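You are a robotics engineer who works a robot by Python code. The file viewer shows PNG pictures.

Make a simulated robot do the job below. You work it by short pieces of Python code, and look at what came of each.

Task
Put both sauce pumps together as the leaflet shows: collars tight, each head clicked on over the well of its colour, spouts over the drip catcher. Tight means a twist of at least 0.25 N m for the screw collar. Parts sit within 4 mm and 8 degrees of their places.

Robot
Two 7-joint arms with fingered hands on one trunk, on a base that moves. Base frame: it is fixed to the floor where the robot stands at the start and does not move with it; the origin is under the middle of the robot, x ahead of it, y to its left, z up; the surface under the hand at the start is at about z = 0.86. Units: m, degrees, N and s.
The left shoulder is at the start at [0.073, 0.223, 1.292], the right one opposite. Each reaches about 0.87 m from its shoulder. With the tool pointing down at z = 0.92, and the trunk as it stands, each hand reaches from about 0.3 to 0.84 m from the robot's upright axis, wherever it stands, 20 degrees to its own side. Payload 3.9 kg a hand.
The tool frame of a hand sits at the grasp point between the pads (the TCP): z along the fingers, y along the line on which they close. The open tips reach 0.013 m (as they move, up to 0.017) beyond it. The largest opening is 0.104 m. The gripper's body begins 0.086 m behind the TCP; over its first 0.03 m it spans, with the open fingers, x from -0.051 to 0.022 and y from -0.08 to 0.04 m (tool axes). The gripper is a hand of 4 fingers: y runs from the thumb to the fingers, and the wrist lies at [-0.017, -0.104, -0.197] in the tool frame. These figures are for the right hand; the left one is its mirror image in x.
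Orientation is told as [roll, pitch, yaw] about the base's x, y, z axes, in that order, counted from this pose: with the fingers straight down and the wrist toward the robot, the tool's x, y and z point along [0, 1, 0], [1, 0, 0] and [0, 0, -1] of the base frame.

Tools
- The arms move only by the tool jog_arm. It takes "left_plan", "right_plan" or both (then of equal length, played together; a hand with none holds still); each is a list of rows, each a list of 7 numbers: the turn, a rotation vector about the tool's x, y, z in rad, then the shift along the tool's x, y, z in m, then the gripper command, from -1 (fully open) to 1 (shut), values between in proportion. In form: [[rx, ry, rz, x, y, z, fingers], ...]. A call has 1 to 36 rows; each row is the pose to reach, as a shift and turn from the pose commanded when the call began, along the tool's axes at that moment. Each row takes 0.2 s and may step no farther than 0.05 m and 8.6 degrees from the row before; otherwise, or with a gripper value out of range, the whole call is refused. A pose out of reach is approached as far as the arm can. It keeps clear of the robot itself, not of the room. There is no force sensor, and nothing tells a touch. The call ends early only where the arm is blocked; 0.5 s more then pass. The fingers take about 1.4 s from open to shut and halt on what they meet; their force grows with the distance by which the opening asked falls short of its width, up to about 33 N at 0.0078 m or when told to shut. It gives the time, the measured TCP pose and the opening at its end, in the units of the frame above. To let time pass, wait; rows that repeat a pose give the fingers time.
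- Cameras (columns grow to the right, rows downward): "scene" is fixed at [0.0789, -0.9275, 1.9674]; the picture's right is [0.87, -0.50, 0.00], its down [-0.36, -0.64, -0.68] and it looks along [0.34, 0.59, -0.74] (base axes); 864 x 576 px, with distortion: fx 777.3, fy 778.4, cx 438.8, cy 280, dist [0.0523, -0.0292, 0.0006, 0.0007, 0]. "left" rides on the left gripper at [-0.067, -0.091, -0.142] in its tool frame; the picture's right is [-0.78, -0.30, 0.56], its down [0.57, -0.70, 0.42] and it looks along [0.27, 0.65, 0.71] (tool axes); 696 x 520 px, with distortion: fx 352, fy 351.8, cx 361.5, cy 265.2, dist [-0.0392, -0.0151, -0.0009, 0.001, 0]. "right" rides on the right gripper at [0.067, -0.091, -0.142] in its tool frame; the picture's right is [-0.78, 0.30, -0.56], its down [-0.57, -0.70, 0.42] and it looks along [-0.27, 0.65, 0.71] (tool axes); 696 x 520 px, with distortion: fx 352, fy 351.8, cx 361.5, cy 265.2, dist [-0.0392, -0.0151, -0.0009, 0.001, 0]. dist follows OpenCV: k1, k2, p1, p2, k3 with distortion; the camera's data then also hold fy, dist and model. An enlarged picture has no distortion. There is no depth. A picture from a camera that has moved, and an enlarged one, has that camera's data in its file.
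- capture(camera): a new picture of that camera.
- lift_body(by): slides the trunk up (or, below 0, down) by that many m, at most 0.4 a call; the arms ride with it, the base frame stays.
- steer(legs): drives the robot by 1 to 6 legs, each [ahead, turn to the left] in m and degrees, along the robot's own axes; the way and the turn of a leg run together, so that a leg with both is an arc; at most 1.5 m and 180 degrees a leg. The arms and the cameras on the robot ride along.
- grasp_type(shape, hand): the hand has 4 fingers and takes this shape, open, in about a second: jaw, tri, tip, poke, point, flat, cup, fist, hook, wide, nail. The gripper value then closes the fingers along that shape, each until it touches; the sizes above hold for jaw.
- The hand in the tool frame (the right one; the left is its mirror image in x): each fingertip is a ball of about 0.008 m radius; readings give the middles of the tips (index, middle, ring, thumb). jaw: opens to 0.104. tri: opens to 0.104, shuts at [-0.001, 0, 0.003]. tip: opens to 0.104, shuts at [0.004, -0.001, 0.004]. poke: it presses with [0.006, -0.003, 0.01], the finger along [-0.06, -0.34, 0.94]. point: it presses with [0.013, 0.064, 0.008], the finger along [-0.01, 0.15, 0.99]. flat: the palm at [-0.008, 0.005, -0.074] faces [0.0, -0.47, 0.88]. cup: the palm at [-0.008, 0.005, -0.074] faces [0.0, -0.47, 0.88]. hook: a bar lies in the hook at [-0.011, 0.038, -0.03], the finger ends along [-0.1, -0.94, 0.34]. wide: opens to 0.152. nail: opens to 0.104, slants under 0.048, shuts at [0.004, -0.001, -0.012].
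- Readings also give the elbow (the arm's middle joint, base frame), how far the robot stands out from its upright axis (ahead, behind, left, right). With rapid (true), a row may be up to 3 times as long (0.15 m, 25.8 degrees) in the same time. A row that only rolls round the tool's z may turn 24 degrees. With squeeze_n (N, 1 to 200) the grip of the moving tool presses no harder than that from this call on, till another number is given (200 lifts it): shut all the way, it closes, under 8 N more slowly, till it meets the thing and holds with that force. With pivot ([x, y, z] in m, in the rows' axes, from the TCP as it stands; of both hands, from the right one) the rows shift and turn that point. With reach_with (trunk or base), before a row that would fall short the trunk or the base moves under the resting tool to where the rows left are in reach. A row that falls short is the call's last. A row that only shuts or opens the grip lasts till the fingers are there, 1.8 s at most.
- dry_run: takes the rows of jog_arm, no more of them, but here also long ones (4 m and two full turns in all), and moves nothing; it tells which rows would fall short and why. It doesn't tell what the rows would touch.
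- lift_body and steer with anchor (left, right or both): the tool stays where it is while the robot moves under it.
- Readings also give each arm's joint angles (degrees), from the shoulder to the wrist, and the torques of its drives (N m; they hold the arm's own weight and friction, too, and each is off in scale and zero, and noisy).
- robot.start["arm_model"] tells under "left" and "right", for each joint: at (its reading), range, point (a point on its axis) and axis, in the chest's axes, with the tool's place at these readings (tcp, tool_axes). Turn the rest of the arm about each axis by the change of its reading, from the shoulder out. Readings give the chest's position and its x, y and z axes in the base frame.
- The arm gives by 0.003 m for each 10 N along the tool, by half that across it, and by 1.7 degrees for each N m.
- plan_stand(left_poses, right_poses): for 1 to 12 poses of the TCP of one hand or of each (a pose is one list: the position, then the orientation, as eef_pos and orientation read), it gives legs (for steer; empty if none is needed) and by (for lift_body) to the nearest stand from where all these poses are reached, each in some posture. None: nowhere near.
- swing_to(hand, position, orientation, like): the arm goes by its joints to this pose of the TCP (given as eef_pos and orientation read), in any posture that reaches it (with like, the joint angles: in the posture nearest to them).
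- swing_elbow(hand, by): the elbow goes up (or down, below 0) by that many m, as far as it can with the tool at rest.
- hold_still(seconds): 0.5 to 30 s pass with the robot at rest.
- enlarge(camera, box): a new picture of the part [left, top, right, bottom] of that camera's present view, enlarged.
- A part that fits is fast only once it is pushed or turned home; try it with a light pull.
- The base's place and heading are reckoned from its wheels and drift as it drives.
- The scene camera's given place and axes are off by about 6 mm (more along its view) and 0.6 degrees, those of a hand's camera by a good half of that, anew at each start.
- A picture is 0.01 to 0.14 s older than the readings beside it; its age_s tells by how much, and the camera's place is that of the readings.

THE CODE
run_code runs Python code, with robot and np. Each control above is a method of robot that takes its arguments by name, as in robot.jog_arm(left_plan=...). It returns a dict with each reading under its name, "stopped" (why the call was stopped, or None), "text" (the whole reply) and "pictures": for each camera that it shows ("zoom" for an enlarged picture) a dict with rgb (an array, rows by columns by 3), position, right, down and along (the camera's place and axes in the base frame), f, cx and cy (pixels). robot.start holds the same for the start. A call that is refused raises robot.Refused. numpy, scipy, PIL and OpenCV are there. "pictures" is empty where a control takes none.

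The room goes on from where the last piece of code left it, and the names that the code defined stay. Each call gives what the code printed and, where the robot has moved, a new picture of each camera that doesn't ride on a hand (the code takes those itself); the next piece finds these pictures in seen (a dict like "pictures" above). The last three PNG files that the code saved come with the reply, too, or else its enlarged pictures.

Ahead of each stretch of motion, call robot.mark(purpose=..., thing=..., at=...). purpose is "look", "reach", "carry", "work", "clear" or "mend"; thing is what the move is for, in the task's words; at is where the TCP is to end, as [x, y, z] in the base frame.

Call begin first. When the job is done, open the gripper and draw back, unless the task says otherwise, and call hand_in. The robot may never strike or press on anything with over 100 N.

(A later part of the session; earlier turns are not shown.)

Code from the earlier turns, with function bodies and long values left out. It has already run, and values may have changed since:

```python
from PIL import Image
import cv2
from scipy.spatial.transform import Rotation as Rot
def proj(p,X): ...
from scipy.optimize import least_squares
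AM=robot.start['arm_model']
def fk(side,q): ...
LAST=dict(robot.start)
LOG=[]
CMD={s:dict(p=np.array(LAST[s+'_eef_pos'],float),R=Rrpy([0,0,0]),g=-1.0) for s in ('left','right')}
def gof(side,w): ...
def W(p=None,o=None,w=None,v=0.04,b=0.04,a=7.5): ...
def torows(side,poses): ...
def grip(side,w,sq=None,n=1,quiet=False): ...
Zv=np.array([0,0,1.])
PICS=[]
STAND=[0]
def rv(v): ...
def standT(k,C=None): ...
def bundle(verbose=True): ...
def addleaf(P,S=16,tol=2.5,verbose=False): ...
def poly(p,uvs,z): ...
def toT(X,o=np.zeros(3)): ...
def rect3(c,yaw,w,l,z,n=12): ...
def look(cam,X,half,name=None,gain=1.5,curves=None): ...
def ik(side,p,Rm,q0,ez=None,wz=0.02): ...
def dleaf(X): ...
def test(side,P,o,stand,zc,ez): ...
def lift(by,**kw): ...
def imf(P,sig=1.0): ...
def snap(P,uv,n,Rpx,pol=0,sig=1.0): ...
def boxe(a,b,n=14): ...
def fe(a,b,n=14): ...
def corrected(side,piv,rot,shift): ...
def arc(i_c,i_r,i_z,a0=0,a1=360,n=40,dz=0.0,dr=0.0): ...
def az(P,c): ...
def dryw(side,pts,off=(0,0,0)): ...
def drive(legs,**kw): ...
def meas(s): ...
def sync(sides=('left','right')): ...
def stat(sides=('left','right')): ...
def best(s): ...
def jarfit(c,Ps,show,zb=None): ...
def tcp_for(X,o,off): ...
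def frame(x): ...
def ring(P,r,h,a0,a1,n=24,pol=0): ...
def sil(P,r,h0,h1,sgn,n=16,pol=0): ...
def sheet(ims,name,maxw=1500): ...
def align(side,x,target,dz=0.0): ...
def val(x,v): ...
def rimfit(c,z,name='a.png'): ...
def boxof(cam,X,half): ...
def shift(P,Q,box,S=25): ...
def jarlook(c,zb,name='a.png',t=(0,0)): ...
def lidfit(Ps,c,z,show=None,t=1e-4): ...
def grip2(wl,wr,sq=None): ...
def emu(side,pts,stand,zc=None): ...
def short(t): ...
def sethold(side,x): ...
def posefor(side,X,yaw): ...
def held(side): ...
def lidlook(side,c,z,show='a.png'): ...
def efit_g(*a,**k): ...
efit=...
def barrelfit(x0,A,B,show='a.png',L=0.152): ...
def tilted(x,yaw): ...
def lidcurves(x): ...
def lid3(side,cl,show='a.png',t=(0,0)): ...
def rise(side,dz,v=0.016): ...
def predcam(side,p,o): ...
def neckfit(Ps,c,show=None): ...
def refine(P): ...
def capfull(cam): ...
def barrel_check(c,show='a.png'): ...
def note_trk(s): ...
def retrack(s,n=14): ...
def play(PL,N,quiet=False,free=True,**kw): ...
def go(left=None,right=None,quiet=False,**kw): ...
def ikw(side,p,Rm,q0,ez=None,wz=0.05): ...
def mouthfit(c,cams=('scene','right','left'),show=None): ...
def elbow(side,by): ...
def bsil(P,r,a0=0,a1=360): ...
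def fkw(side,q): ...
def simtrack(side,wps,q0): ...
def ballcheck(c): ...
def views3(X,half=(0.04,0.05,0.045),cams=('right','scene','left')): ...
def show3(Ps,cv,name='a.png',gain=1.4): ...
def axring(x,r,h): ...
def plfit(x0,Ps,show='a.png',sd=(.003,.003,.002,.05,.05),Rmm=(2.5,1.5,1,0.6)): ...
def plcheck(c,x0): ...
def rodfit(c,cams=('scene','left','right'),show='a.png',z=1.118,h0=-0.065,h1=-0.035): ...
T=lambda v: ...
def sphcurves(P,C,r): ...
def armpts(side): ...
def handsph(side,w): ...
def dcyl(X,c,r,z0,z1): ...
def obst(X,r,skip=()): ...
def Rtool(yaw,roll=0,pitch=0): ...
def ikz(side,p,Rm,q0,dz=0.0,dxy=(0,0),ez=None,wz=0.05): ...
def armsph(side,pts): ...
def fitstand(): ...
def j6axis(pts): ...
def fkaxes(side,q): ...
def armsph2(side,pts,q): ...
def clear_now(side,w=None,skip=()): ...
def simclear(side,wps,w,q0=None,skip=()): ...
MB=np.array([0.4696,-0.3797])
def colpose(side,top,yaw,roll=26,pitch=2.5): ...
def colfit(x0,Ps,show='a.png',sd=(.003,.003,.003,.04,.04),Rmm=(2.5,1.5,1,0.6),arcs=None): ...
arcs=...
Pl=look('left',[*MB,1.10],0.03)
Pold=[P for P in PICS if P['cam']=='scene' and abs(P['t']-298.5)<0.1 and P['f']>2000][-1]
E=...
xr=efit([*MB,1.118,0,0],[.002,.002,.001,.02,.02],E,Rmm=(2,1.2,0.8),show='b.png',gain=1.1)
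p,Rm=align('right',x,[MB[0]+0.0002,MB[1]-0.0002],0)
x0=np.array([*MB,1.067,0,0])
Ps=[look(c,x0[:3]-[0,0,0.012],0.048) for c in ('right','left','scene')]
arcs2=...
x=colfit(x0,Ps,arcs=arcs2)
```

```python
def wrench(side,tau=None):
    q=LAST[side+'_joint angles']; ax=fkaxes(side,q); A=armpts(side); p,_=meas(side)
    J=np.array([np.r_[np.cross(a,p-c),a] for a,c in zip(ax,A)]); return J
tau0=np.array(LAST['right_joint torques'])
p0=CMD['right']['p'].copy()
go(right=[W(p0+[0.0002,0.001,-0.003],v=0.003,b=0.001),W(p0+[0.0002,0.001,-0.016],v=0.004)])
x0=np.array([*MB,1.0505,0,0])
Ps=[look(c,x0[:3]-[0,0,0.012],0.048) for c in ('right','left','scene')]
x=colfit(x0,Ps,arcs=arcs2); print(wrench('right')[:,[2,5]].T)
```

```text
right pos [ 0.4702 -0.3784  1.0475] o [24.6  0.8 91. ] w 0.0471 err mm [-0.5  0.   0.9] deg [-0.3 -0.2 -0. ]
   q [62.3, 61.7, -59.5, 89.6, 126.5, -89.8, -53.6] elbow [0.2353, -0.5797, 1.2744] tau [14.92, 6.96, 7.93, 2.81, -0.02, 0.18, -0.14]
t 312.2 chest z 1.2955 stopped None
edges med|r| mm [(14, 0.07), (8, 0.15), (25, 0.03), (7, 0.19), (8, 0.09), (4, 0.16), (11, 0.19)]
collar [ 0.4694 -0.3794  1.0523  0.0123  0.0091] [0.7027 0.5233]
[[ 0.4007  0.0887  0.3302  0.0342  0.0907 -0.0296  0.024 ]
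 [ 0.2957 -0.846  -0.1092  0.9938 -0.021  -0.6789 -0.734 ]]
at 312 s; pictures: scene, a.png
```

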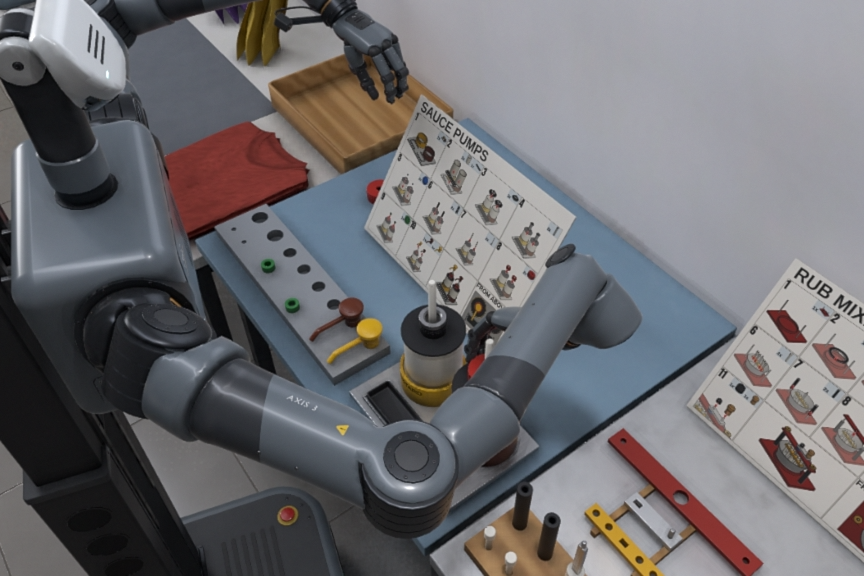

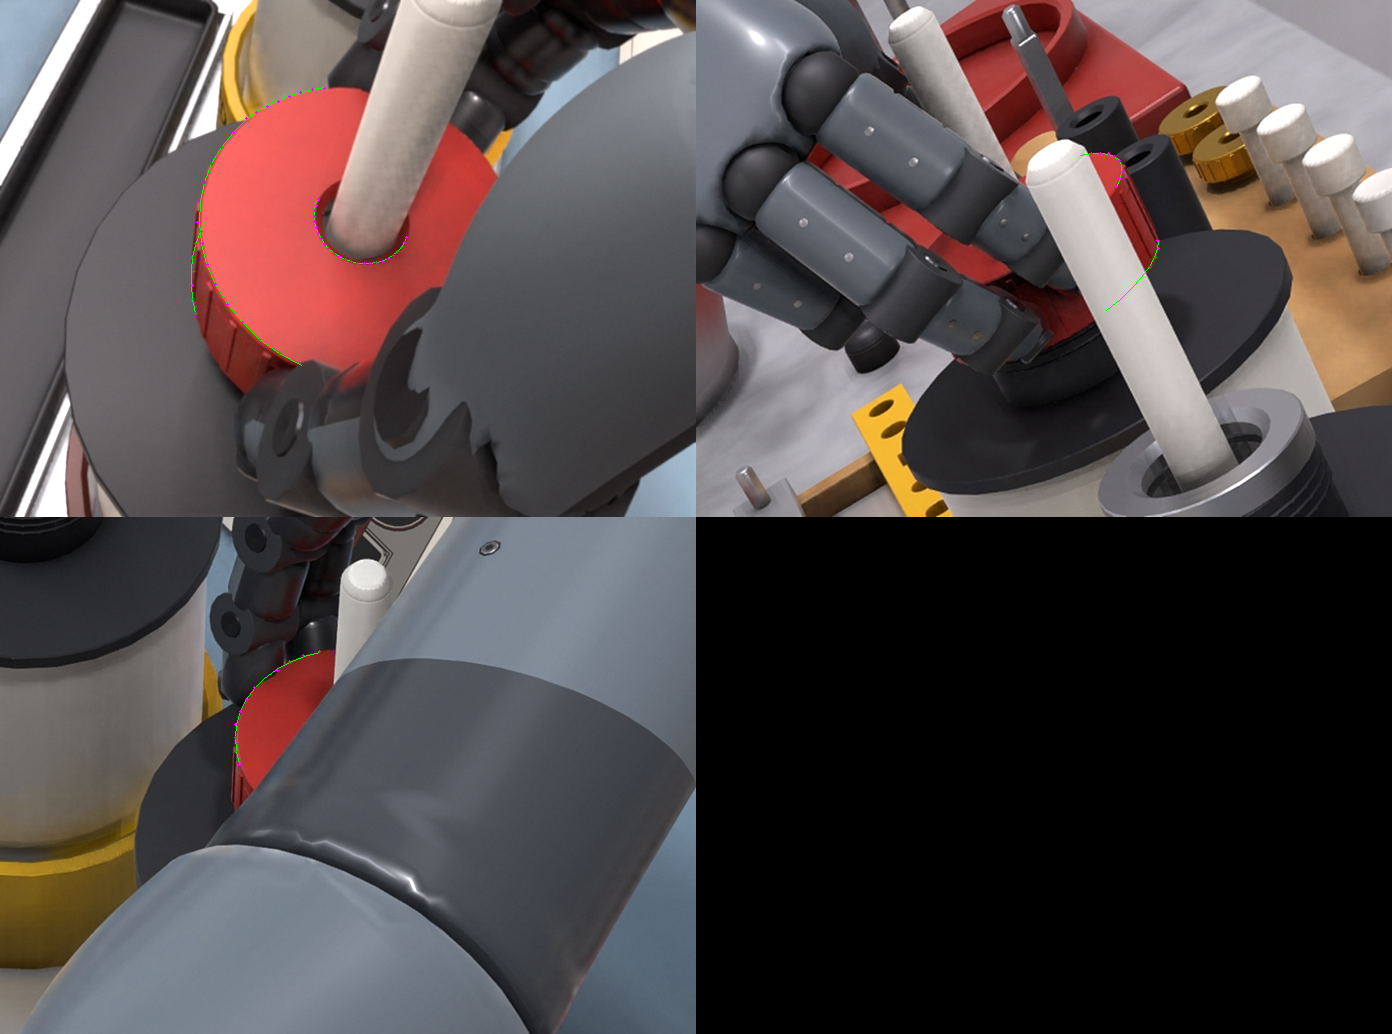

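```python
def stroke(side,c,ang,dz,step=5.5,quiet=False,w=None,shift=(0,0),dz0=0.0,**kw):
    p0=CMD[side]['p'].copy(); R0=CMD[side]['R'].copy(); g0=CMD[side]['g']; g1=g0 if w is None else gof(side,w); c=np.array([c[0],c[1],0.])
    n=int(np.ceil(abs(ang)/step))+(1 if abs(ang)>2*step else 0); wt=np.ones(n)
    if n>2: wt[0]=wt[-1]=0.5
    f=np.cumsum(wt)/wt.sum(); PL=[]
    for i,u in enumerate(f):
        G=rv([0,0,np.radians(ang*u)]); k=min(1,(i+1)/3); PL.append((c+G@(p0-c)+[shift[0]*k,shift[1]*k,dz*u+dz0*k],G@R0,g0+(g1-g0)*k))
    return play({side:PL},n,quiet,free=False,**kw)
def taus(side,n=12):
    T=[]
    for i in range(n):
        r=robot.dry_run(**{side+'_plan':[[0,0,0,0,0,0,CMD[side]['g']]]})
        if side+'_joint torques' in r: T.append(r[side+'_joint torques'])
    T=np.array(T); return T
T=taus('right',4); print(T)
robot.mark(purpose='work',thing='screw collar',at=list(map(float,CMD['right']['p']-[0,0,0.003])))
stroke('right',MB,-60,-0.001,dz0=-0.0012,squeeze_n=14)
x0=np.array([*MB,1.051,0,0])
Ps=[look(c,x0[:3]-[0,0,0.012],0.052) for c in ('right','left','scene')]
x=colfit(x0,Ps,arcs=arcs2); print(LAST['right_fingertips'])
```

```text
[]
right pos [ 0.4716 -0.38    1.0461] o [24.6  0.5 31.4] w 0.0463 err mm [ 0.3 -0.   1.7] deg [-0.2 -0.1  0.4]
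   q [50.2, 88.6, -59.8, 120.3, 115.5, -40.4, -3.6] elbow [0.114, -0.6306, 1.3268] tau [10.65, 8.12, 7.33, 1.34, -0.68, 0.8, -0.03]
t 314.9 chest z 1.2992 stopped None
edges med|r| mm [(14, 0.08), (8, 0.07), (25, 0.07), (4, 0.07), (8, 0.2), (1, 0.01), None]
collar [ 0.47   -0.3792  1.0525 -0.0153  0.0156] [-0.8781  0.8939]
[[0.0097, 0.0313, 0.004], [-0.0117, 0.0308, 0.0041], [-0.0299, -0.0037, -0.0634], [0.0002, -0.0345, 0.0027]]
at 315 s; pictures: scene, a.png
```

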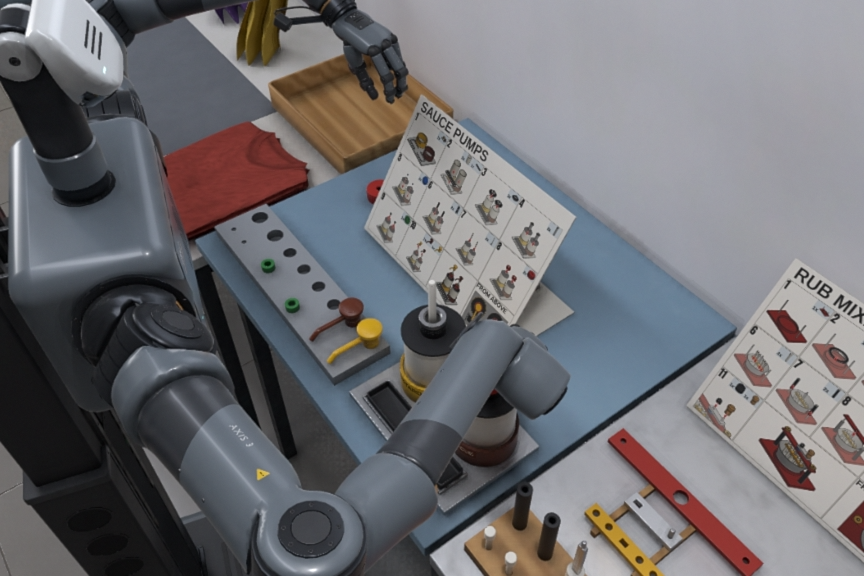

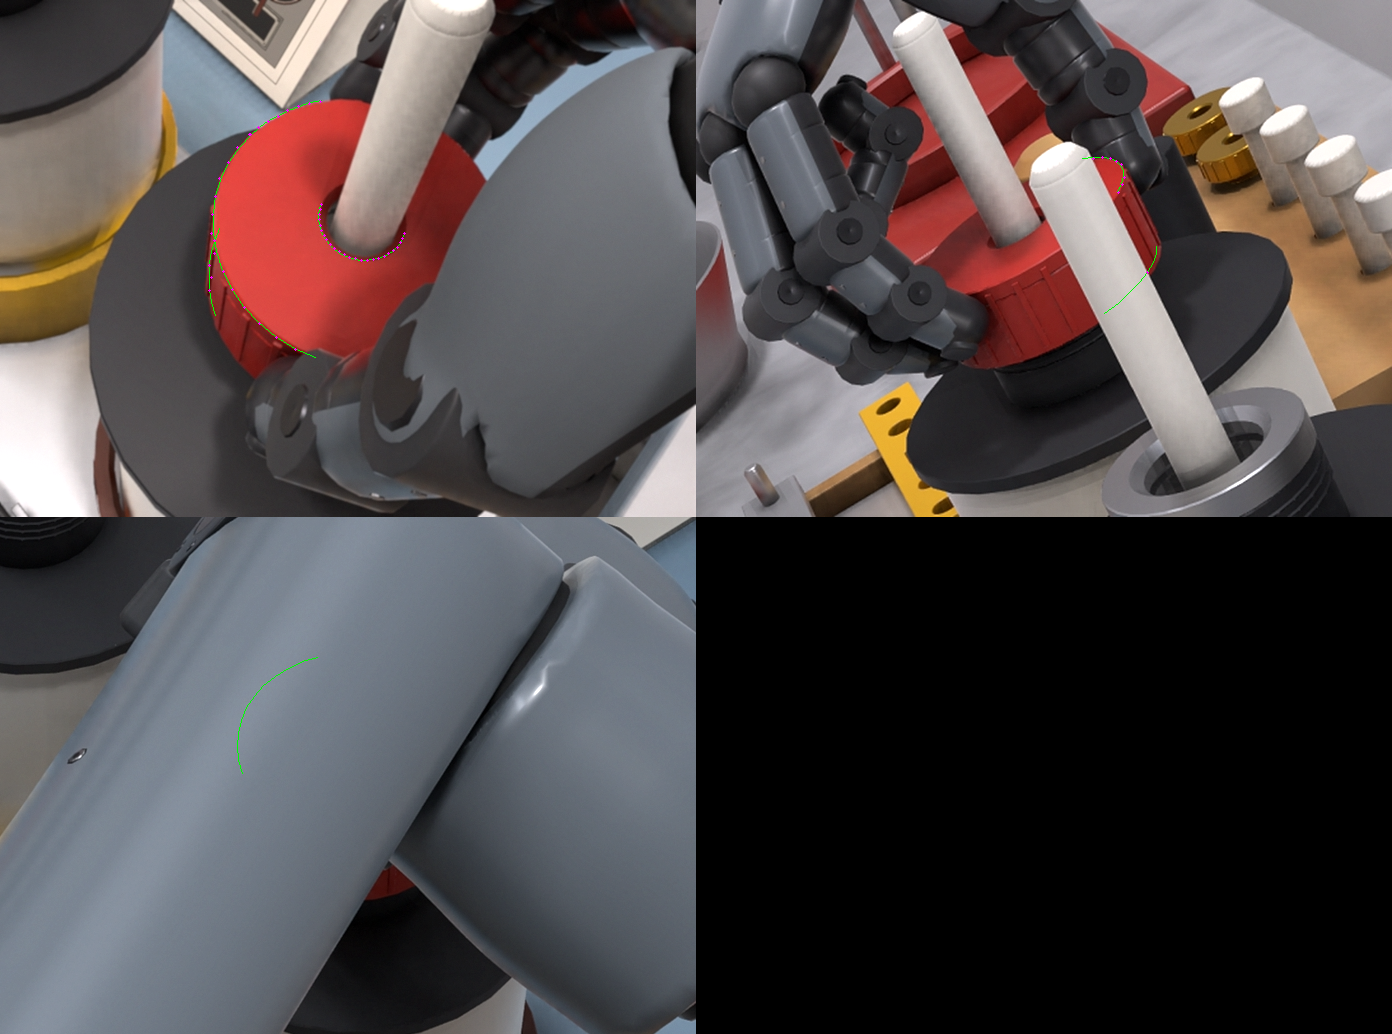

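```python
def colz(P,c,z0,arcs=((0.0,60,125),(-0.0237,55,88)),show=None):
    E=[ring(P,0.0279,float(h),a0,a1,n=16) for h,a0,a1 in arcs]
    return efit([*c[:2],z0,0,0],[.001,.00001,.003,1e-5,1e-5],E,Rmm=(1.5,1,0.6),show=show,gain=1.6)
Pa=[P for P in PICS if P['cam']=='left' and abs(P['t']-312.2)<0.1 and P['f']>1000][-1]; Pb=Ps[1]
print(colz(Pa,MB,1.052,((0.0,85,125),(-0.0237,60,88)))); print(colz(Pb,MB,1.052,((0.0,85,125),(-0.0237,60,88)))); print(colz(Pb,MB,1.052,((0.0,160,240),(-0.0237,-55,10)),show='a.png'))
# gravity model from the log
def gfeat(side,q):
    m=AM[side]; Tm=np.eye(4); Ts=[]; axs=[]; pts=[]
    for i in range(7):
        a=np.array(m['axis'][i],float);a/=np.linalg.norm(a);p=np.array(m['point'][i]); pts.append((Tm@np.r_[p,1])[:3]); axs.append(Tm[:3,:3]@a)
        Rm=rv(a*np.radians(q[i]-m['at'][i]));Ti=np.eye(4);Ti[:3,:3]=Rm;Ti[:3,3]=p-Rm@p;Tm=Tm@Ti; Ts.append(Tm.copy())
    F=np.zeros((7,28))
    for j in range(7):
        u=np.cross(Zv,axs[j])*-1  # tau = a.( r x mg_up) = r.(z x a)
        u=np.cross(Zv,axs[j])
        for l in range(j,7):
            o=(Ts[l]@np.r_[m['point'][l],1])[:3]; F[j,4*l]=(o-pts[j])@u; F[j,4*l+1:4*l+4]=Ts[l][:3,:3].T@u
    return F
GM={}
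def gfit(side,tmax=311):
    L=[l for l in LOG if l[0]==side and l[1]<tmax]; Fs=np.array([gfeat(side,l[6]) for l in L]); Tq=np.array([l[7] for l in L]); sg=np.array([.45,.3,.25,.3,.07,.08,.04])
    def res(x):
        r=((Fs@x[:28])*(1+x[28:35])+x[35:42]-Tq)/sg; return np.r_[r.ravel(),x[:28]/30,x[28:35]/0.05,x[35:42]/(sg*3)]
    s=least_squares(res,np.zeros(42),loss='soft_l1'); GM[side]=s.x; r=res(s.x)[:Tq.size].reshape(-1,7)*sg
    GM[side+'sd']=1.48*np.median(np.abs(r),0); print(side,len(L),'sd',GM[side+'sd'],'scale',s.x[28:35],'zero',s.x[35:])
gfit('right'); gfit('left')
def wrest(side,q=None,tau=None):
    q=np.array(LAST[side+'_joint angles'] if q is None else q); tau=np.array(LAST[side+'_joint torques'] if tau is None else tau); x=GM[side]
    r=(tau-x[35:42])/(1+x[28:35])-gfeat(side,q)@x[:28]
    Rs,ts=standT(STAND[0]); Rc=Rs@np.array(LAST['chest axes']).T; t,_,pts=fk(side,q); ax=fkaxes(side,q); J=np.array([np.r_[np.cross(a,Rc@(t-c)),a] for a,c in zip(ax,pts)])
    sd=GM[side+'sd']; pr=np.array([10,10,20,0.15,0.15,2]); Hm=(J.T/sd**2)@J+np.diag(1/pr**2); w=np.linalg.solve(Hm,(J.T/sd**2)@r)
    print('hand exerts F',np.round(w[:3],1),'M',np.round(w[3:],2),'sd',np.round(np.sqrt(np.diag(np.linalg.inv(Hm))),2),'res',np.round(r,2)); return w
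for l in LOG[-5:]:
    if l[0]=='right': print(l[1],end=' '); wrest('right',l[6],l[7])
```

```text
edges med|r| mm [(15, 0.13), (16, 0.06)]
[ 0.4691 -0.3797  1.0523  0.      0.    ]
edges med|r| mm [(16, 0.17), (16, 0.1)]
[ 0.4695 -0.3797  1.0514  0.      0.    ]
edges med|r| mm [(5, 0.44), (16, 0.07)]
[ 0.47   -0.3797  1.0511 -0.      0.    ]
right 93 sd [0.4759 0.4435 0.2284 0.3661 0.1051 0.0818 0.0385] scale [ 0.0018  0.0183 -0.0067  0.0337 -0.0485 -0.0087  0.0002] zero [-0.5183  0.4933 -0.1347  1.4757 -0.0722 -0.1358  0.0024]
left 43 sd [0.3088 0.4835 0.1757 0.2373 0.0503 0.0841 0.0466] scale [ 0.0148  0.5472 -0.0407 -0.0794 -0.0222 -0.0023  0.0002] zero [ 1.5123  0.2891  0.0058  0.402   0.0219 -0.0583 -0.2529]
306.6 hand exerts F [ 0.3  0.1 -0.4] M [-0.03  0.05  0.03] sd [0.89 0.57 0.54 0.11 0.14 0.11] res [ 0.13 -0.35 -0.24 -0.24 -0.05 -0.01  0.  ]
308.0 hand exerts F [0.3 0.  0.1] M [-0.02  0.01  0.04] sd [0.86 0.57 0.54 0.11 0.14 0.11] res [ 0.31 -0.03  0.02 -0.01 -0.04  0.01 -0.02]
310.7 hand exerts F [-0.6 -0.3  0.5] M [ 0.04 -0.07 -0.14] sd [0.82 0.56 0.54 0.11 0.14 0.11] res [0.23 0.83 0.02 0.24 0.08 0.01 0.07]
312.2 hand exerts F [ 0.4  0.6 -2.8] M [ 0.03 -0.08  0.05] sd [0.81 0.56 0.54 0.11 0.14 0.1 ] res [-1.09 -0.08 -0.68  0.45 -0.2   0.27 -0.16]
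314.9 hand exerts F [ 2.1  0.6 -4.2] M [-0.01 -0.09 -0.13] sd [0.91 0.67 0.72 0.13 0.14 0.13] res [-0.79  0.01 -1.14 -0.18 -0.28  0.26 -0.05]
at 315 s; pictures: a.png
```

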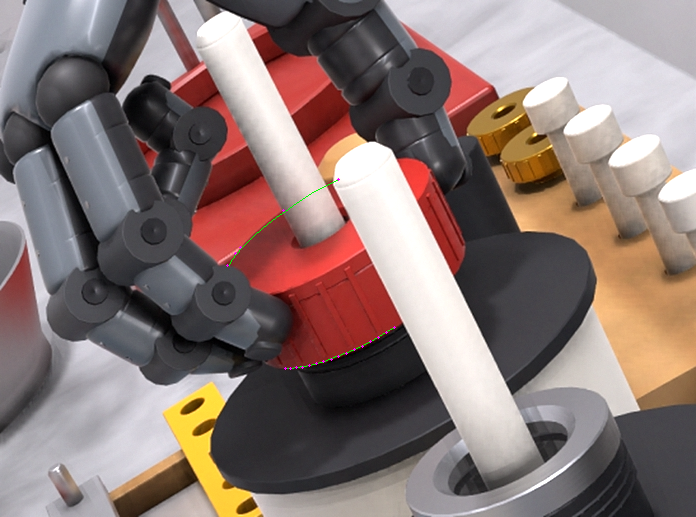

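```python
stroke('right',MB,-55,-0.0009,step=5); wrest('right')
Pl=look('left',[*MB,1.038],0.052); xz=colz(Pl,MB,1.0503,((-0.0237,-45,10),(-0.0237,62,88),(0.0,-45,20)),show='a.png'); print(xz)
Psc=look('scene',[*MB,1.02],0.09,'b.png')
```

```text
right pos [ 0.4716 -0.3804  1.0474] o [ 24.8   0.5 -23.8] w 0.0466 err mm [1.2 0.8 3.9] deg [-0.  -0.   0.2]
   q [30.8, 93.7, -58.2, 141.0, 26.0, -43.9, 109.3] elbow [0.0676, -0.6386, 1.315] tau [7.09, 7.51, 6.11, 2.87, -0.89, -0.14, 0.01]
t 317.9 chest z 1.2992 stopped None
hand exerts F [ 1.5  0.2 -3.3] M [-0.09 -0.   -0.14] sd [1.58 0.85 1.17 0.13 0.14 0.11] res [-1.28 -0.56 -0.81 -0.68  0.22 -0.37 -0.01]
edges med|r| mm [(16, 0.05), None, (4, 0.38)]
[ 0.4698 -0.3797  1.051  -0.     -0.    ]
at 318 s; pictures: scene, a.png, b.png
```

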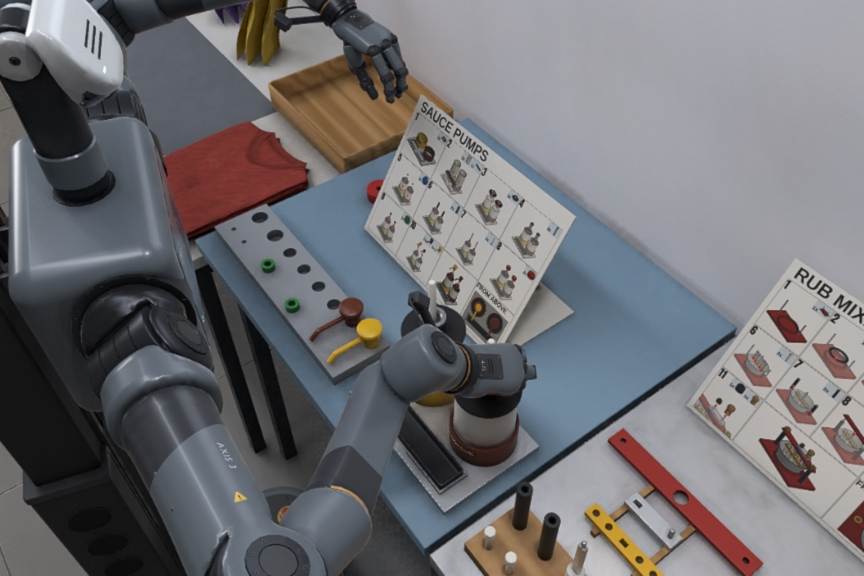

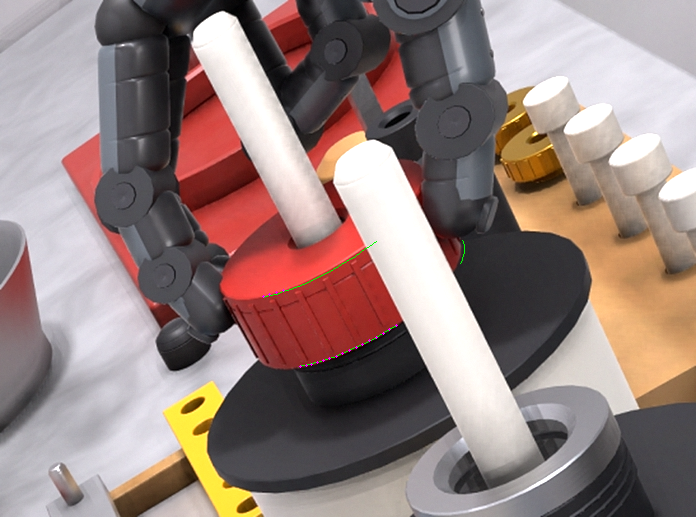

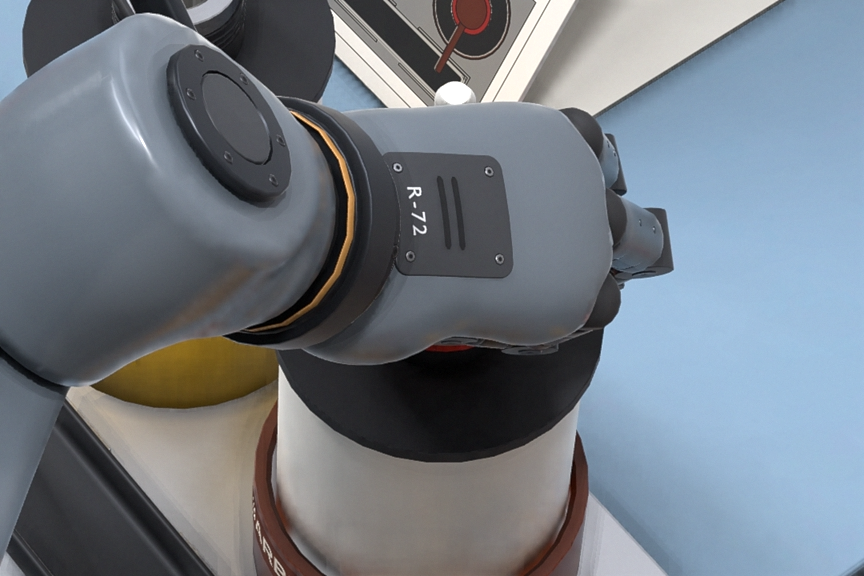

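```python
PP=[Pa,Pb,Pl]
def unwrap(P,c,r0,z0,r1,z1,a0=-100,a1=100,n=1200,m=70):
    d=P['position']-np.array([*c[:2],z0]); t=np.arctan2(d[1],d[0])+np.radians(np.linspace(a0,a1,n))[None,:]; u=np.linspace(0,1,m)[:,None]; r=r0+(r1-r0)*u; z=z0+(z1-z0)*u+0*t
    X=np.stack([c[0]+r*np.cos(t),c[1]+r*np.sin(t),z],-1).reshape(-1,3); uv=proj(P,X).reshape(m,n,2).astype(np.float32)
    return cv2.remap(np.asarray(P['rgb']),uv[...,0],uv[...,1],cv2.INTER_CUBIC)
rows=[]
for P in PP: rows.append(np.clip(unwrap(P,MB,0.0279,1.056,0.0279,1.008,-85,85,1200,190)*2.2,0,255))
for P in PP: rows.append(np.clip(unwrap(P,MB,0.0518,1.012,0.0518,0.998,-85,85,1200,110)*2.8,0,255))
Image.fromarray(np.concatenate(rows).astype(np.uint8)).save('a.png')
Pr=look('right',[*MB,1.01],0.07,'b.png',gain=2.0)
```

```text
at 318 s; pictures: a.png, b.png
```

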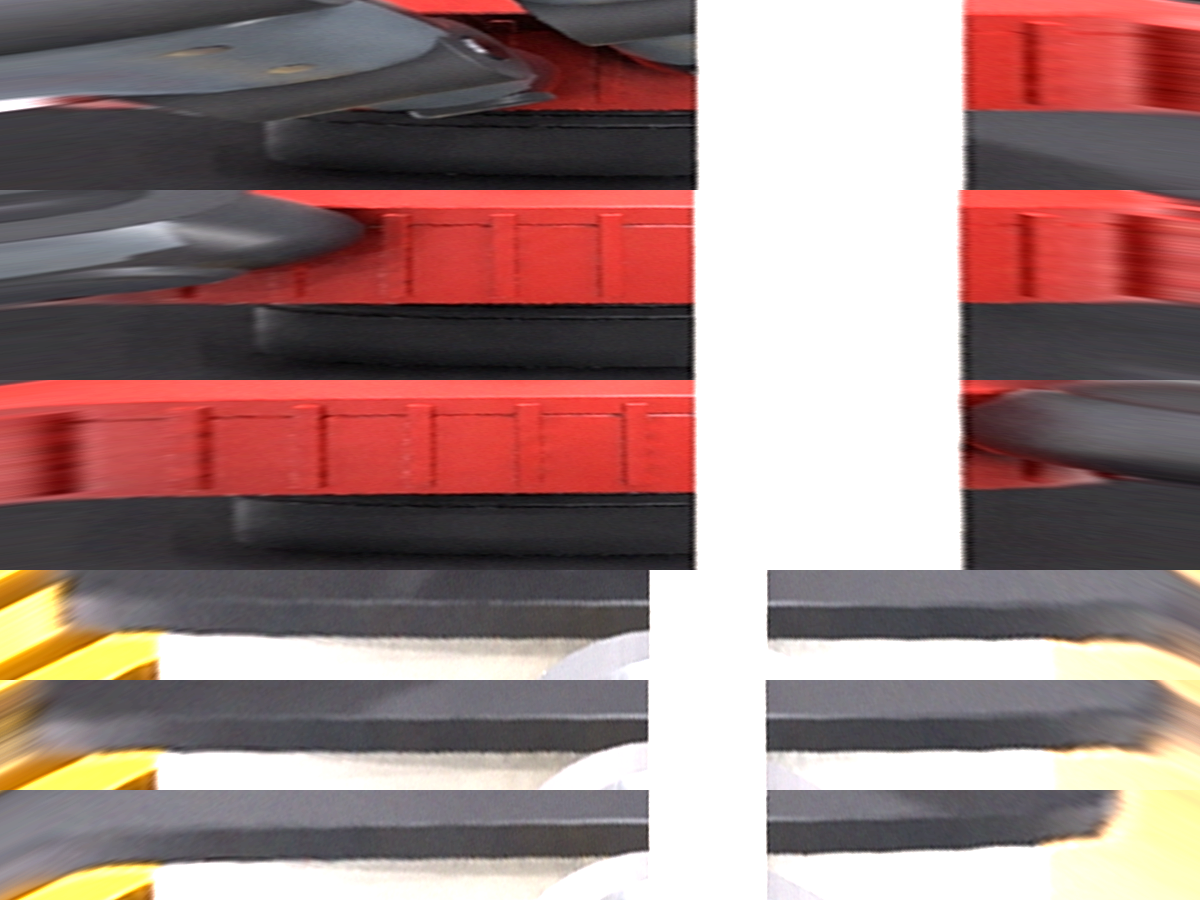

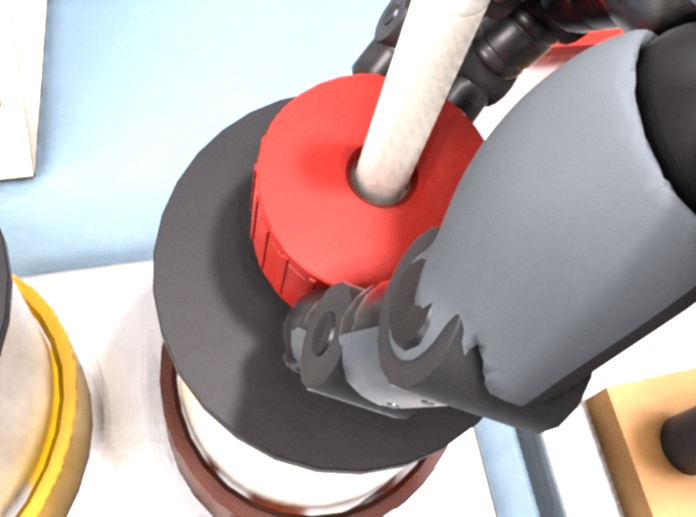

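```python
def colh(P,c,z0,carcs=((-40,10),),larcs=((-70,-10),(25,70)),show=None):
    E=[ring(P,0.0518,-0.004,a,b,n=16) for a,b in larcs]+[ring(P,0.0279,5,a,b,n=16) for a,b in carcs]
    x=efit([*c[:2],1.0076,0,0,z0-0.0237-1.0076],[.002,.002,1e-6,1e-6,1e-6,.003],E,Rmm=(1.5,1,0.6),show=show,gain=1.8)
    print('lid xy',np.round((x[:2]-c[:2])*1e3,1),'collar top',round(x[5]+0.0237+1.0076,4)); return x[5]+0.0237+1.0076
for P in PP[1:]: zc=colh(P,MB,1.051,show='a.png')
def cgrip(side,c,ztop,yaw,roll=22,pitch=0,depth=0.0105):
    sg=1 if side=='right' else -1; Rm=Rtool(yaw,roll*sg,pitch); return np.array([c[0],c[1],ztop-depth])-Rm@np.array([-0.0004*sg,0,0.0035]),Rm
def swing(side,c,ztop,yaw0,yaw1,step=8.0,**kw):
    # open hand goes round the collar's axis, blending from the present pose to the standard grip pose
    p0,R0=CMD[side]['p'].copy(),CMD[side]['R'].copy(); pn,Rn=cgrip(side,c,ztop,yaw0,**kw); c3=np.array([c[0],c[1],0.]); dR=Rot.from_matrix(Rn@R0.T).as_rotvec()
    n=int(np.ceil(abs(yaw1-yaw0)/step))+2; wt=np.ones(n); wt[0]=0.5; wt[-2]=0.6; wt[-1]=0.25; f=np.cumsum(wt)/wt.sum(); PL=[]
    for u in f:
        G=rv([0,0,np.radians((yaw1-yaw0)*u)]); PL.append((c3+G@(p0+(pn-p0)*u-c3),G@rv(dR*u)@R0,CMD[side]['g']))
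    return play({side:PL},n,True,free=False)
def yawof(side): y=CMD[side]['R'][:,1]; return np.degrees(np.arctan2(y[1],y[0]))
print(yawof('right'))
pts=[cgrip('right',MB,zc,y) for y in list(range(-20,106,25))+list(range(80,-56,-15))]
print(robot.dry_run(right_plan=torows('right',[(p,Rm,1.0) for p,Rm in pts]))['text'][:300])
grip('right',0.07,quiet=True); swing('right',MB,zc,yawof('right'),103); stat(['right']); wrest('right')
p,Rm=best('right'); print('axis in tool mm',Rm.T@(np.array([*MB,zc-0.0105])-p)*1e3)
```

```text
edges med|r| mm [(16, 0.09), (16, 0.03), (16, 0.05)]
lid xy [0.1 1.4] collar top 1.0516
edges med|r| mm [(16, 0.05), (16, 0.05), (16, 0.05)]
lid xy [1.1 0.1] collar top 1.0512
-23.939029447850828
every row is in reach
right fingertips at the last pose, as now bent (base frame): [[0.494, -0.402, 1.045], [0.478, -0.413, 1.037], [0.422, -0.409, 1.093], [0.449, -0.354, 1.042]]
right pos [ 0.4702 -0.3797  1.045 ] o [ 21.8   0.  103.1] w 0.0719 err mm [-0.4 -0.2  0.9] deg [ 0.  -0.2  0.1]
   q [63.6, 58.7, -61.1, 87.8, 124.9, -94.3, -63.9] elbow [0.2443, -0.5714, 1.2762] tau [16.9, 7.39, 8.01, 2.53, 0.01, -0.2, 0.06]
t 323.2 chest z 1.2999 stopped None
hand exerts F [-0.2 -0.5 -0.3] M [-0.05 -0.02 -0.05] sd [0.8  0.55 0.55 0.11 0.14 0.1 ] res [ 0.59  0.57 -0.45  0.11 -0.14 -0.03  0.04]
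axis in tool mm [0.7165 1.3618 4.098 ]
at 323 s; pictures: scene, a.png
```

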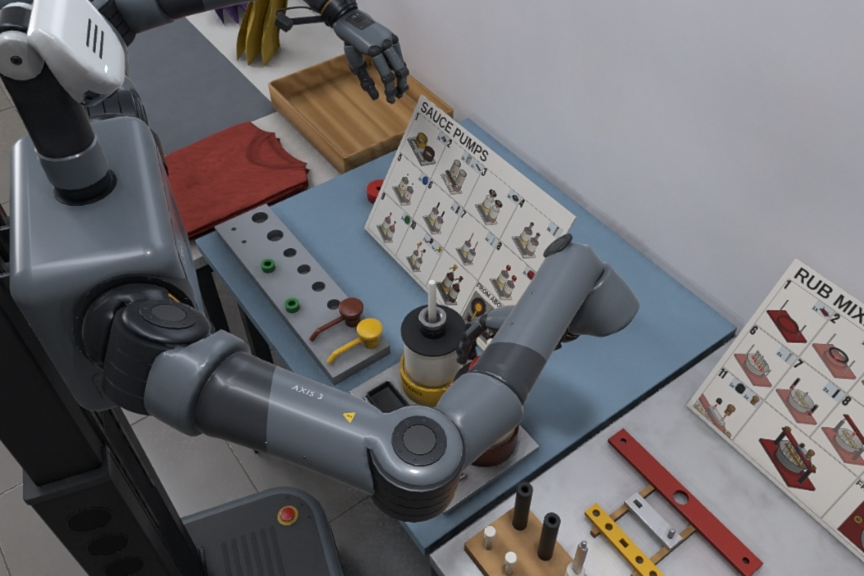

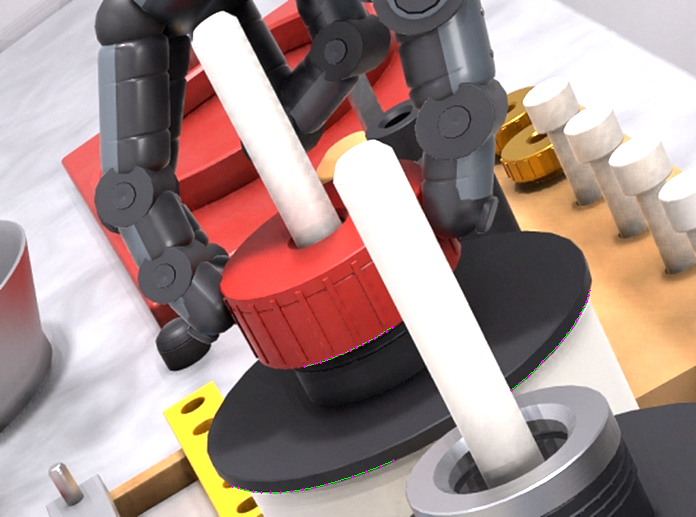

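```python
HIST=[(-115,zc)]
def turn(side,c,ang,sq=12,press=0.0018,cam='left',**kw):
    global zc
    grip(side,0.0,sq,quiet=True); t0=np.array(LAST[side+'_fingertips'])
    stroke(side,c,ang,ang/360*0.003,dz0=-press,step=6); w=wrest(side); print('tips moved mm',np.round((np.array(LAST[side+'_fingertips'])-t0)[[0,1,3]]*1e3,1).tolist())
    P=look(cam,[*c[:2],1.035],0.052); zc=colh(P,c,zc+ang/360*0.003,show='a.png',**kw); HIST.append((HIST[-1][0]+ang,zc)); return P
Pl=turn('right',MB,-138); print(HIST)
```

```text
right pos [ 0.4695 -0.381   1.0434] o [ 22.2   0.2 -35.3] w 0.047 err mm [ 0.4 -0.5  2.3] deg [ 0.3  0.  -0.3]
   q [36.9, 89.5, -64.4, 143.4, 22.0, -59.7, 120.0] elbow [0.091, -0.6379, 1.301] tau [7.49, 7.1, 5.99, 3.66, -0.95, -0.24, 0.01]
t 330.0 chest z 1.2979 stopped None
hand exerts F [-0.5 -0.2 -1.7] M [-0.05  0.02 -0.12] sd [1.34 0.78 1.02 0.13 0.14 0.11] res [-1.17 -0.29 -0.72 -0.29  0.33 -0.27 -0.01]
tips moved mm [[-0.1, -1.6, 1.0], [-0.8, -2.1, -0.5], [-0.8, 1.9, 0.3]]
edges med|r| mm [(16, 0.07), (16, 0.05), (16, 0.03)]
lid xy [-0.6 -0.8] collar top 1.0501
[(-115, np.float64(1.051162682950744)), (-253, np.float64(1.0501370388630633))]
at 330 s; pictures: scene, a.png
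```

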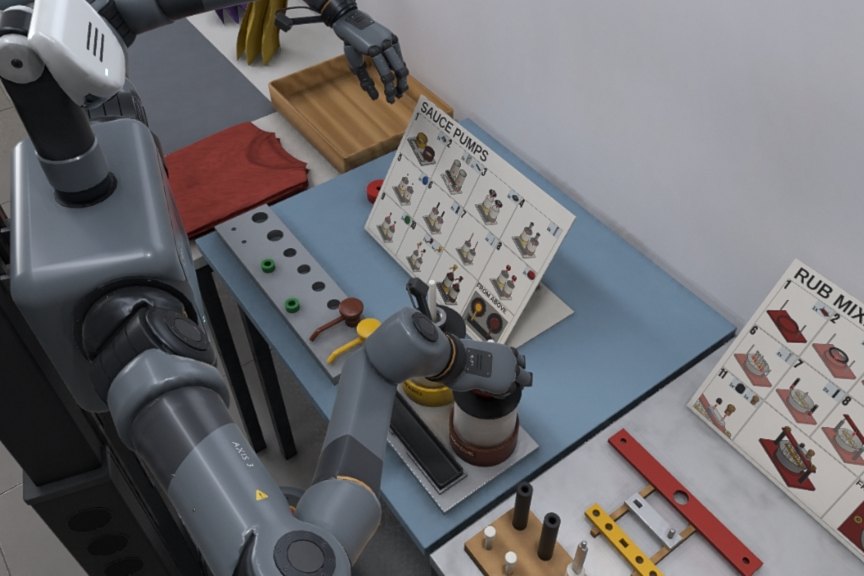

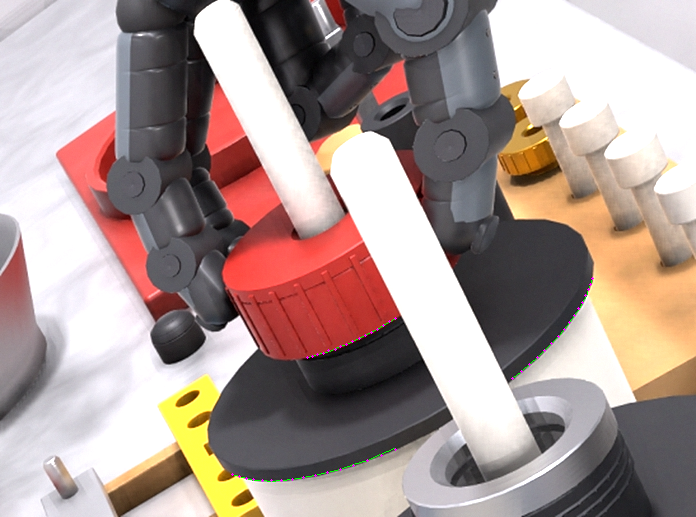

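```python
def cycle(side,c,y0=103,ang=-138,**kw):
    grip(side,0.07,quiet=True); swing(side,c,zc,yawof(side),y0); return turn(side,c,ang,**kw)
Pl=cycle('right',MB); print(np.round(HIST,4).tolist())
```

```text
right pos [ 0.4697 -0.3792  1.0419] o [ 22.    0.1 -35.3] w 0.0469 err mm [0.6 1.3 1.8] deg [ 0.1  0.1 -0.3]
   q [38.4, 89.4, -66.7, 143.0, 21.1, -59.4, 120.9] elbow [0.0932, -0.6342, 1.3071] tau [7.92, 6.72, 5.71, 3.78, -0.69, 0.14, -0.01]
t 343.1 chest z 1.3006 stopped None
hand exerts F [ 0.9  0.8 -3.2] M [0.05 0.11 0.01] sd [1.34 0.77 1.03 0.13 0.13 0.11] res [-0.81 -0.61 -0.99 -0.21  0.6   0.13 -0.03]
tips moved mm [[0.0, 0.0, 0.0], [0.0, 0.0, 0.0], [0.0, 0.0, 0.0]]
edges med|r| mm [(15, 0.08), (16, 0.05), (16, 0.02)]
lid xy [-0.3 -0.3] collar top 1.049
[[-115.0, 1.0512], [-253.0, 1.0501], [-391.0, 1.049]]
at 343 s; pictures: scene, a.png
```

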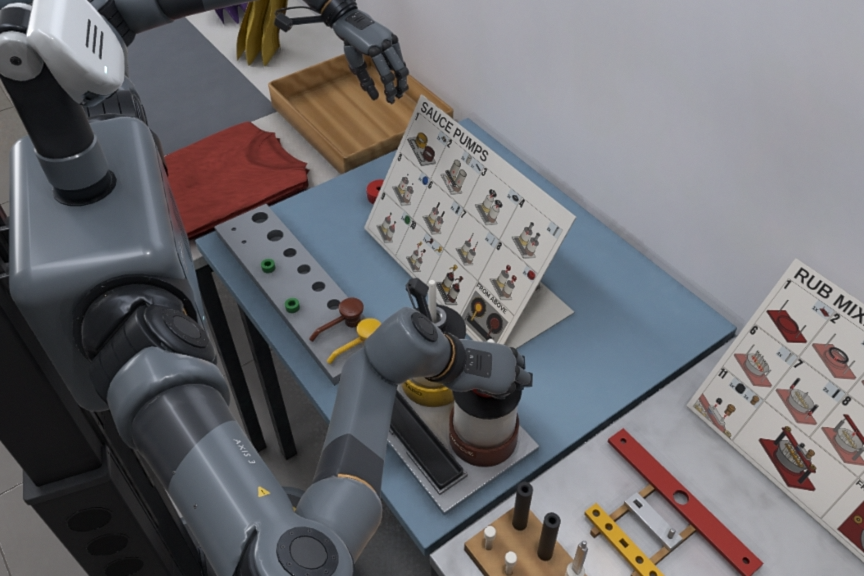

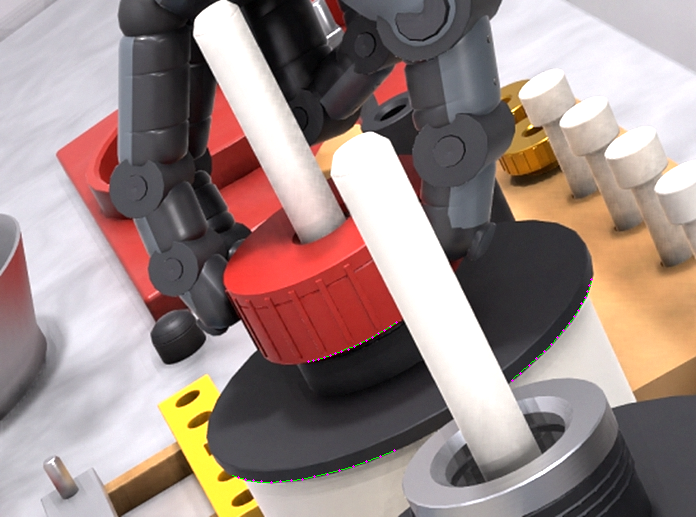

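```python
def cycles(side,c,n,**kw):
    for i in range(n):
        z0=zc; P=cycle(side,c,**kw); w=wrest(side)
        if z0-zc<0.00085 or abs(w[5])>0.28: break
    print(np.round(HIST,4).tolist()); return P
Pl=cycles('right',MB,2)
```

```text
right pos [ 0.4694 -0.38    1.0418] o [ 22.    0.  -35.1] w 0.0468 err mm [0.3 0.5 2.8] deg [-0.  -0.  -0.1]
   q [42.1, 90.1, -70.9, 143.0, 20.7, -58.5, 122.2] elbow [0.0958, -0.6362, 1.31] tau [7.78, 6.94, 6.23, 3.02, -1.07, -0.16, 0.06]
t 355.5 chest z 1.3005 stopped None
hand exerts F [ 1.9 -0.1 -2.6] M [-0.02 -0.   -0.09] sd [1.34 0.77 1.04 0.13 0.13 0.11] res [-1.04 -0.24 -0.42 -0.87  0.18 -0.16  0.04]
tips moved mm [[-0.3, -0.1, -0.2], [0.0, 0.0, 0.0], [0.0, 0.0, 0.0]]
edges med|r| mm [(16, 0.09), (16, 0.06), (16, 0.05)]
lid xy [0.3 0.8] collar top 1.048
hand exerts F [ 1.9 -0.1 -2.6] M [-0.02 -0.   -0.09] sd [1.34 0.77 1.04 0.13 0.13 0.11] res [-1.04 -0.24 -0.42 -0.87  0.18 -0.16  0.04]
right pos [ 0.47   -0.3812  1.0408] o [ 22.    0.  -35.2] w 0.0472 err mm [ 0.9 -0.7  2.9] deg [ 0.   0.  -0.2]
   q [46.1, 91.0, -75.5, 143.1, 19.9, -57.8, 123.9] elbow [0.0944, -0.6345, 1.3186] tau [7.59, 6.7, 5.78, 3.57, -0.87, -0.21, 0.0]
t 367.9 chest z 1.3005 stopped None
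hand exerts F [-0.3 -0.1 -2.1] M [-0.04  0.02 -0.09] sd [1.34 0.77 1.06 0.13 0.13 0.11] res [-1.27 -0.3  -0.8  -0.24  0.37 -0.18 -0.02]
tips moved mm [[0.1, -1.5, 0.4], [0.0, 0.0, 0.0], [0.7, 0.9, -0.4]]
edges med|r| mm [(16, 0.05), (16, 0.04), (16, 0.05)]
lid xy [ 0.3 -1. ] collar top 1.0469
hand exerts F [-0.3 -0.1 -2.1] M [-0.04  0.02 -0.09] sd [1.34 0.77 1.06 0.13 0.13 0.11] res [-1.27 -0.3  -0.8  -0.24  0.37 -0.18 -0.02]
[[-115.0, 1.0512], [-253.0, 1.0501], [-391.0, 1.049], [-529.0, 1.048], [-667.0, 1.0469]]
at 368 s; pictures: scene, a.png
```

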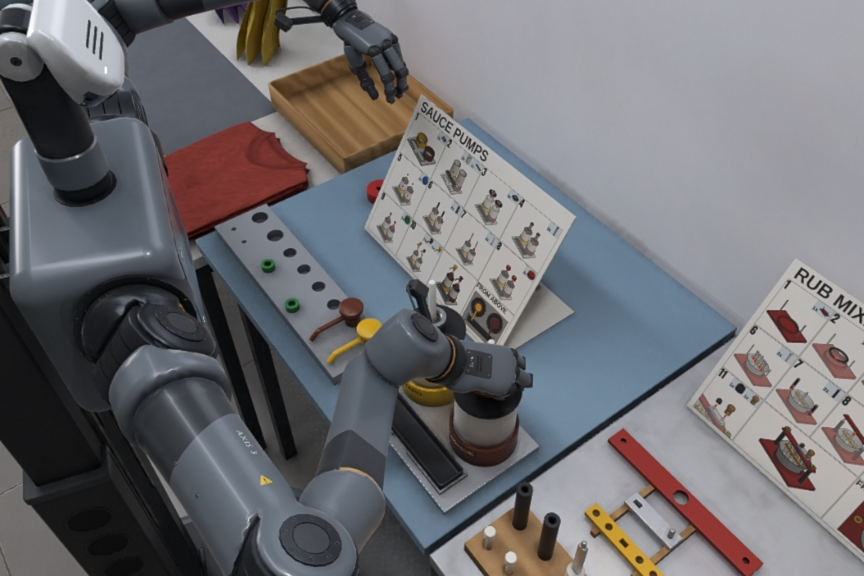

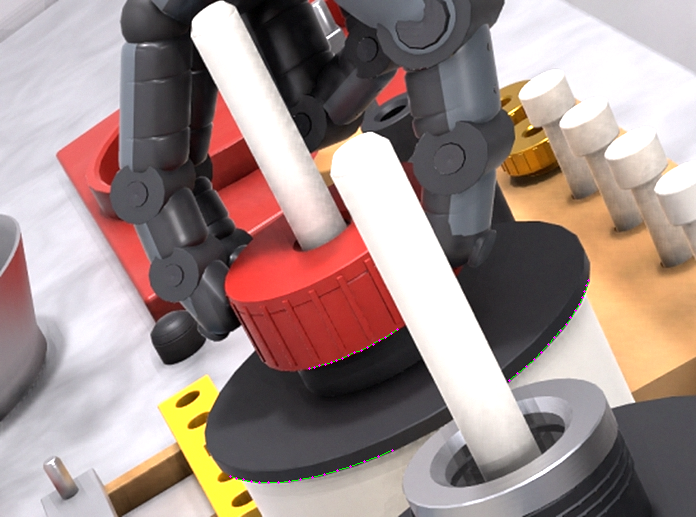

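```python
Pl=cycles('right',MB,2)
```

```text
right pos [ 0.4684 -0.3807  1.0389] o [ 22.1  -0.2 -34.8] w 0.0473 err mm [-0.7 -0.2  2.1] deg [-0.  -0.2  0.2]
   q [50.0, 91.7, -79.9, 143.2, 19.2, -56.7, 124.9] elbow [0.097, -0.6368, 1.325] tau [8.41, 6.71, 6.16, 3.55, -1.1, -0.23, 0.01]
t 380.2 chest z 1.2983 stopped None
hand exerts F [-0.3 -0.3 -0.7] M [-0.05 -0.01 -0.07] sd [1.35 0.76 1.08 0.13 0.13 0.11] res [-0.49 -0.06 -0.36 -0.19  0.11 -0.19 -0.01]
tips moved mm [[0.0, 0.0, 0.0], [0.5, -1.3, -1.0], [0.0, 0.5, 1.3]]
edges med|r| mm [(16, 0.07), (16, 0.03), (16, 0.03)]
lid xy [-1.   0.9] collar top 1.0459
hand exerts F [-0.3 -0.3 -0.7] M [-0.05 -0.01 -0.07] sd [1.35 0.76 1.08 0.13 0.13 0.11] res [-0.49 -0.06 -0.36 -0.19  0.11 -0.19 -0.01]
right pos [ 0.468  -0.3816  1.0389] o [ 21.8   0.1 -35. ] w 0.0472 err mm [-1.1 -1.1  3.1] deg [-0.1  0.2  0. ]
   q [51.6, 91.5, -82.1, 142.8, 19.1, -56.7, 125.5] elbow [0.1055, -0.637, 1.3266] tau [8.43, 6.66, 5.38, 3.47, -0.74, -0.23, -0.06]
t 393.0 chest z 1.3041 stopped None
hand exerts F [-0.6 -0.5 -2.1] M [-0.    0.06 -0.01] sd [1.34 0.76 1.08 0.13 0.13 0.11] res [-0.54 -0.03 -1.13 -0.27  0.48 -0.18 -0.08]
tips moved mm [[0.2, -1.0, 0.0], [0.0, 0.0, 0.0], [0.3, -0.8, -1.4]]
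edges med|r| mm [(16, 0.08), (16, 0.05), (16, 0.02)]
lid xy [-0.   0.7] collar top 1.0448
hand exerts F [-0.6 -0.5 -2.1] M [-0.    0.06 -0.01] sd [1.34 0.76 1.08 0.13 0.13 0.11] res [-0.54 -0.03 -1.13 -0.27  0.48 -0.18 -0.08]
[[-115.0, 1.0512], [-253.0, 1.0501], [-391.0, 1.049], [-529.0, 1.048], [-667.0, 1.0469], [-805.0, 1.0459], [-943.0, 1.0448]]
at 393 s; pictures: scene, a.png
```

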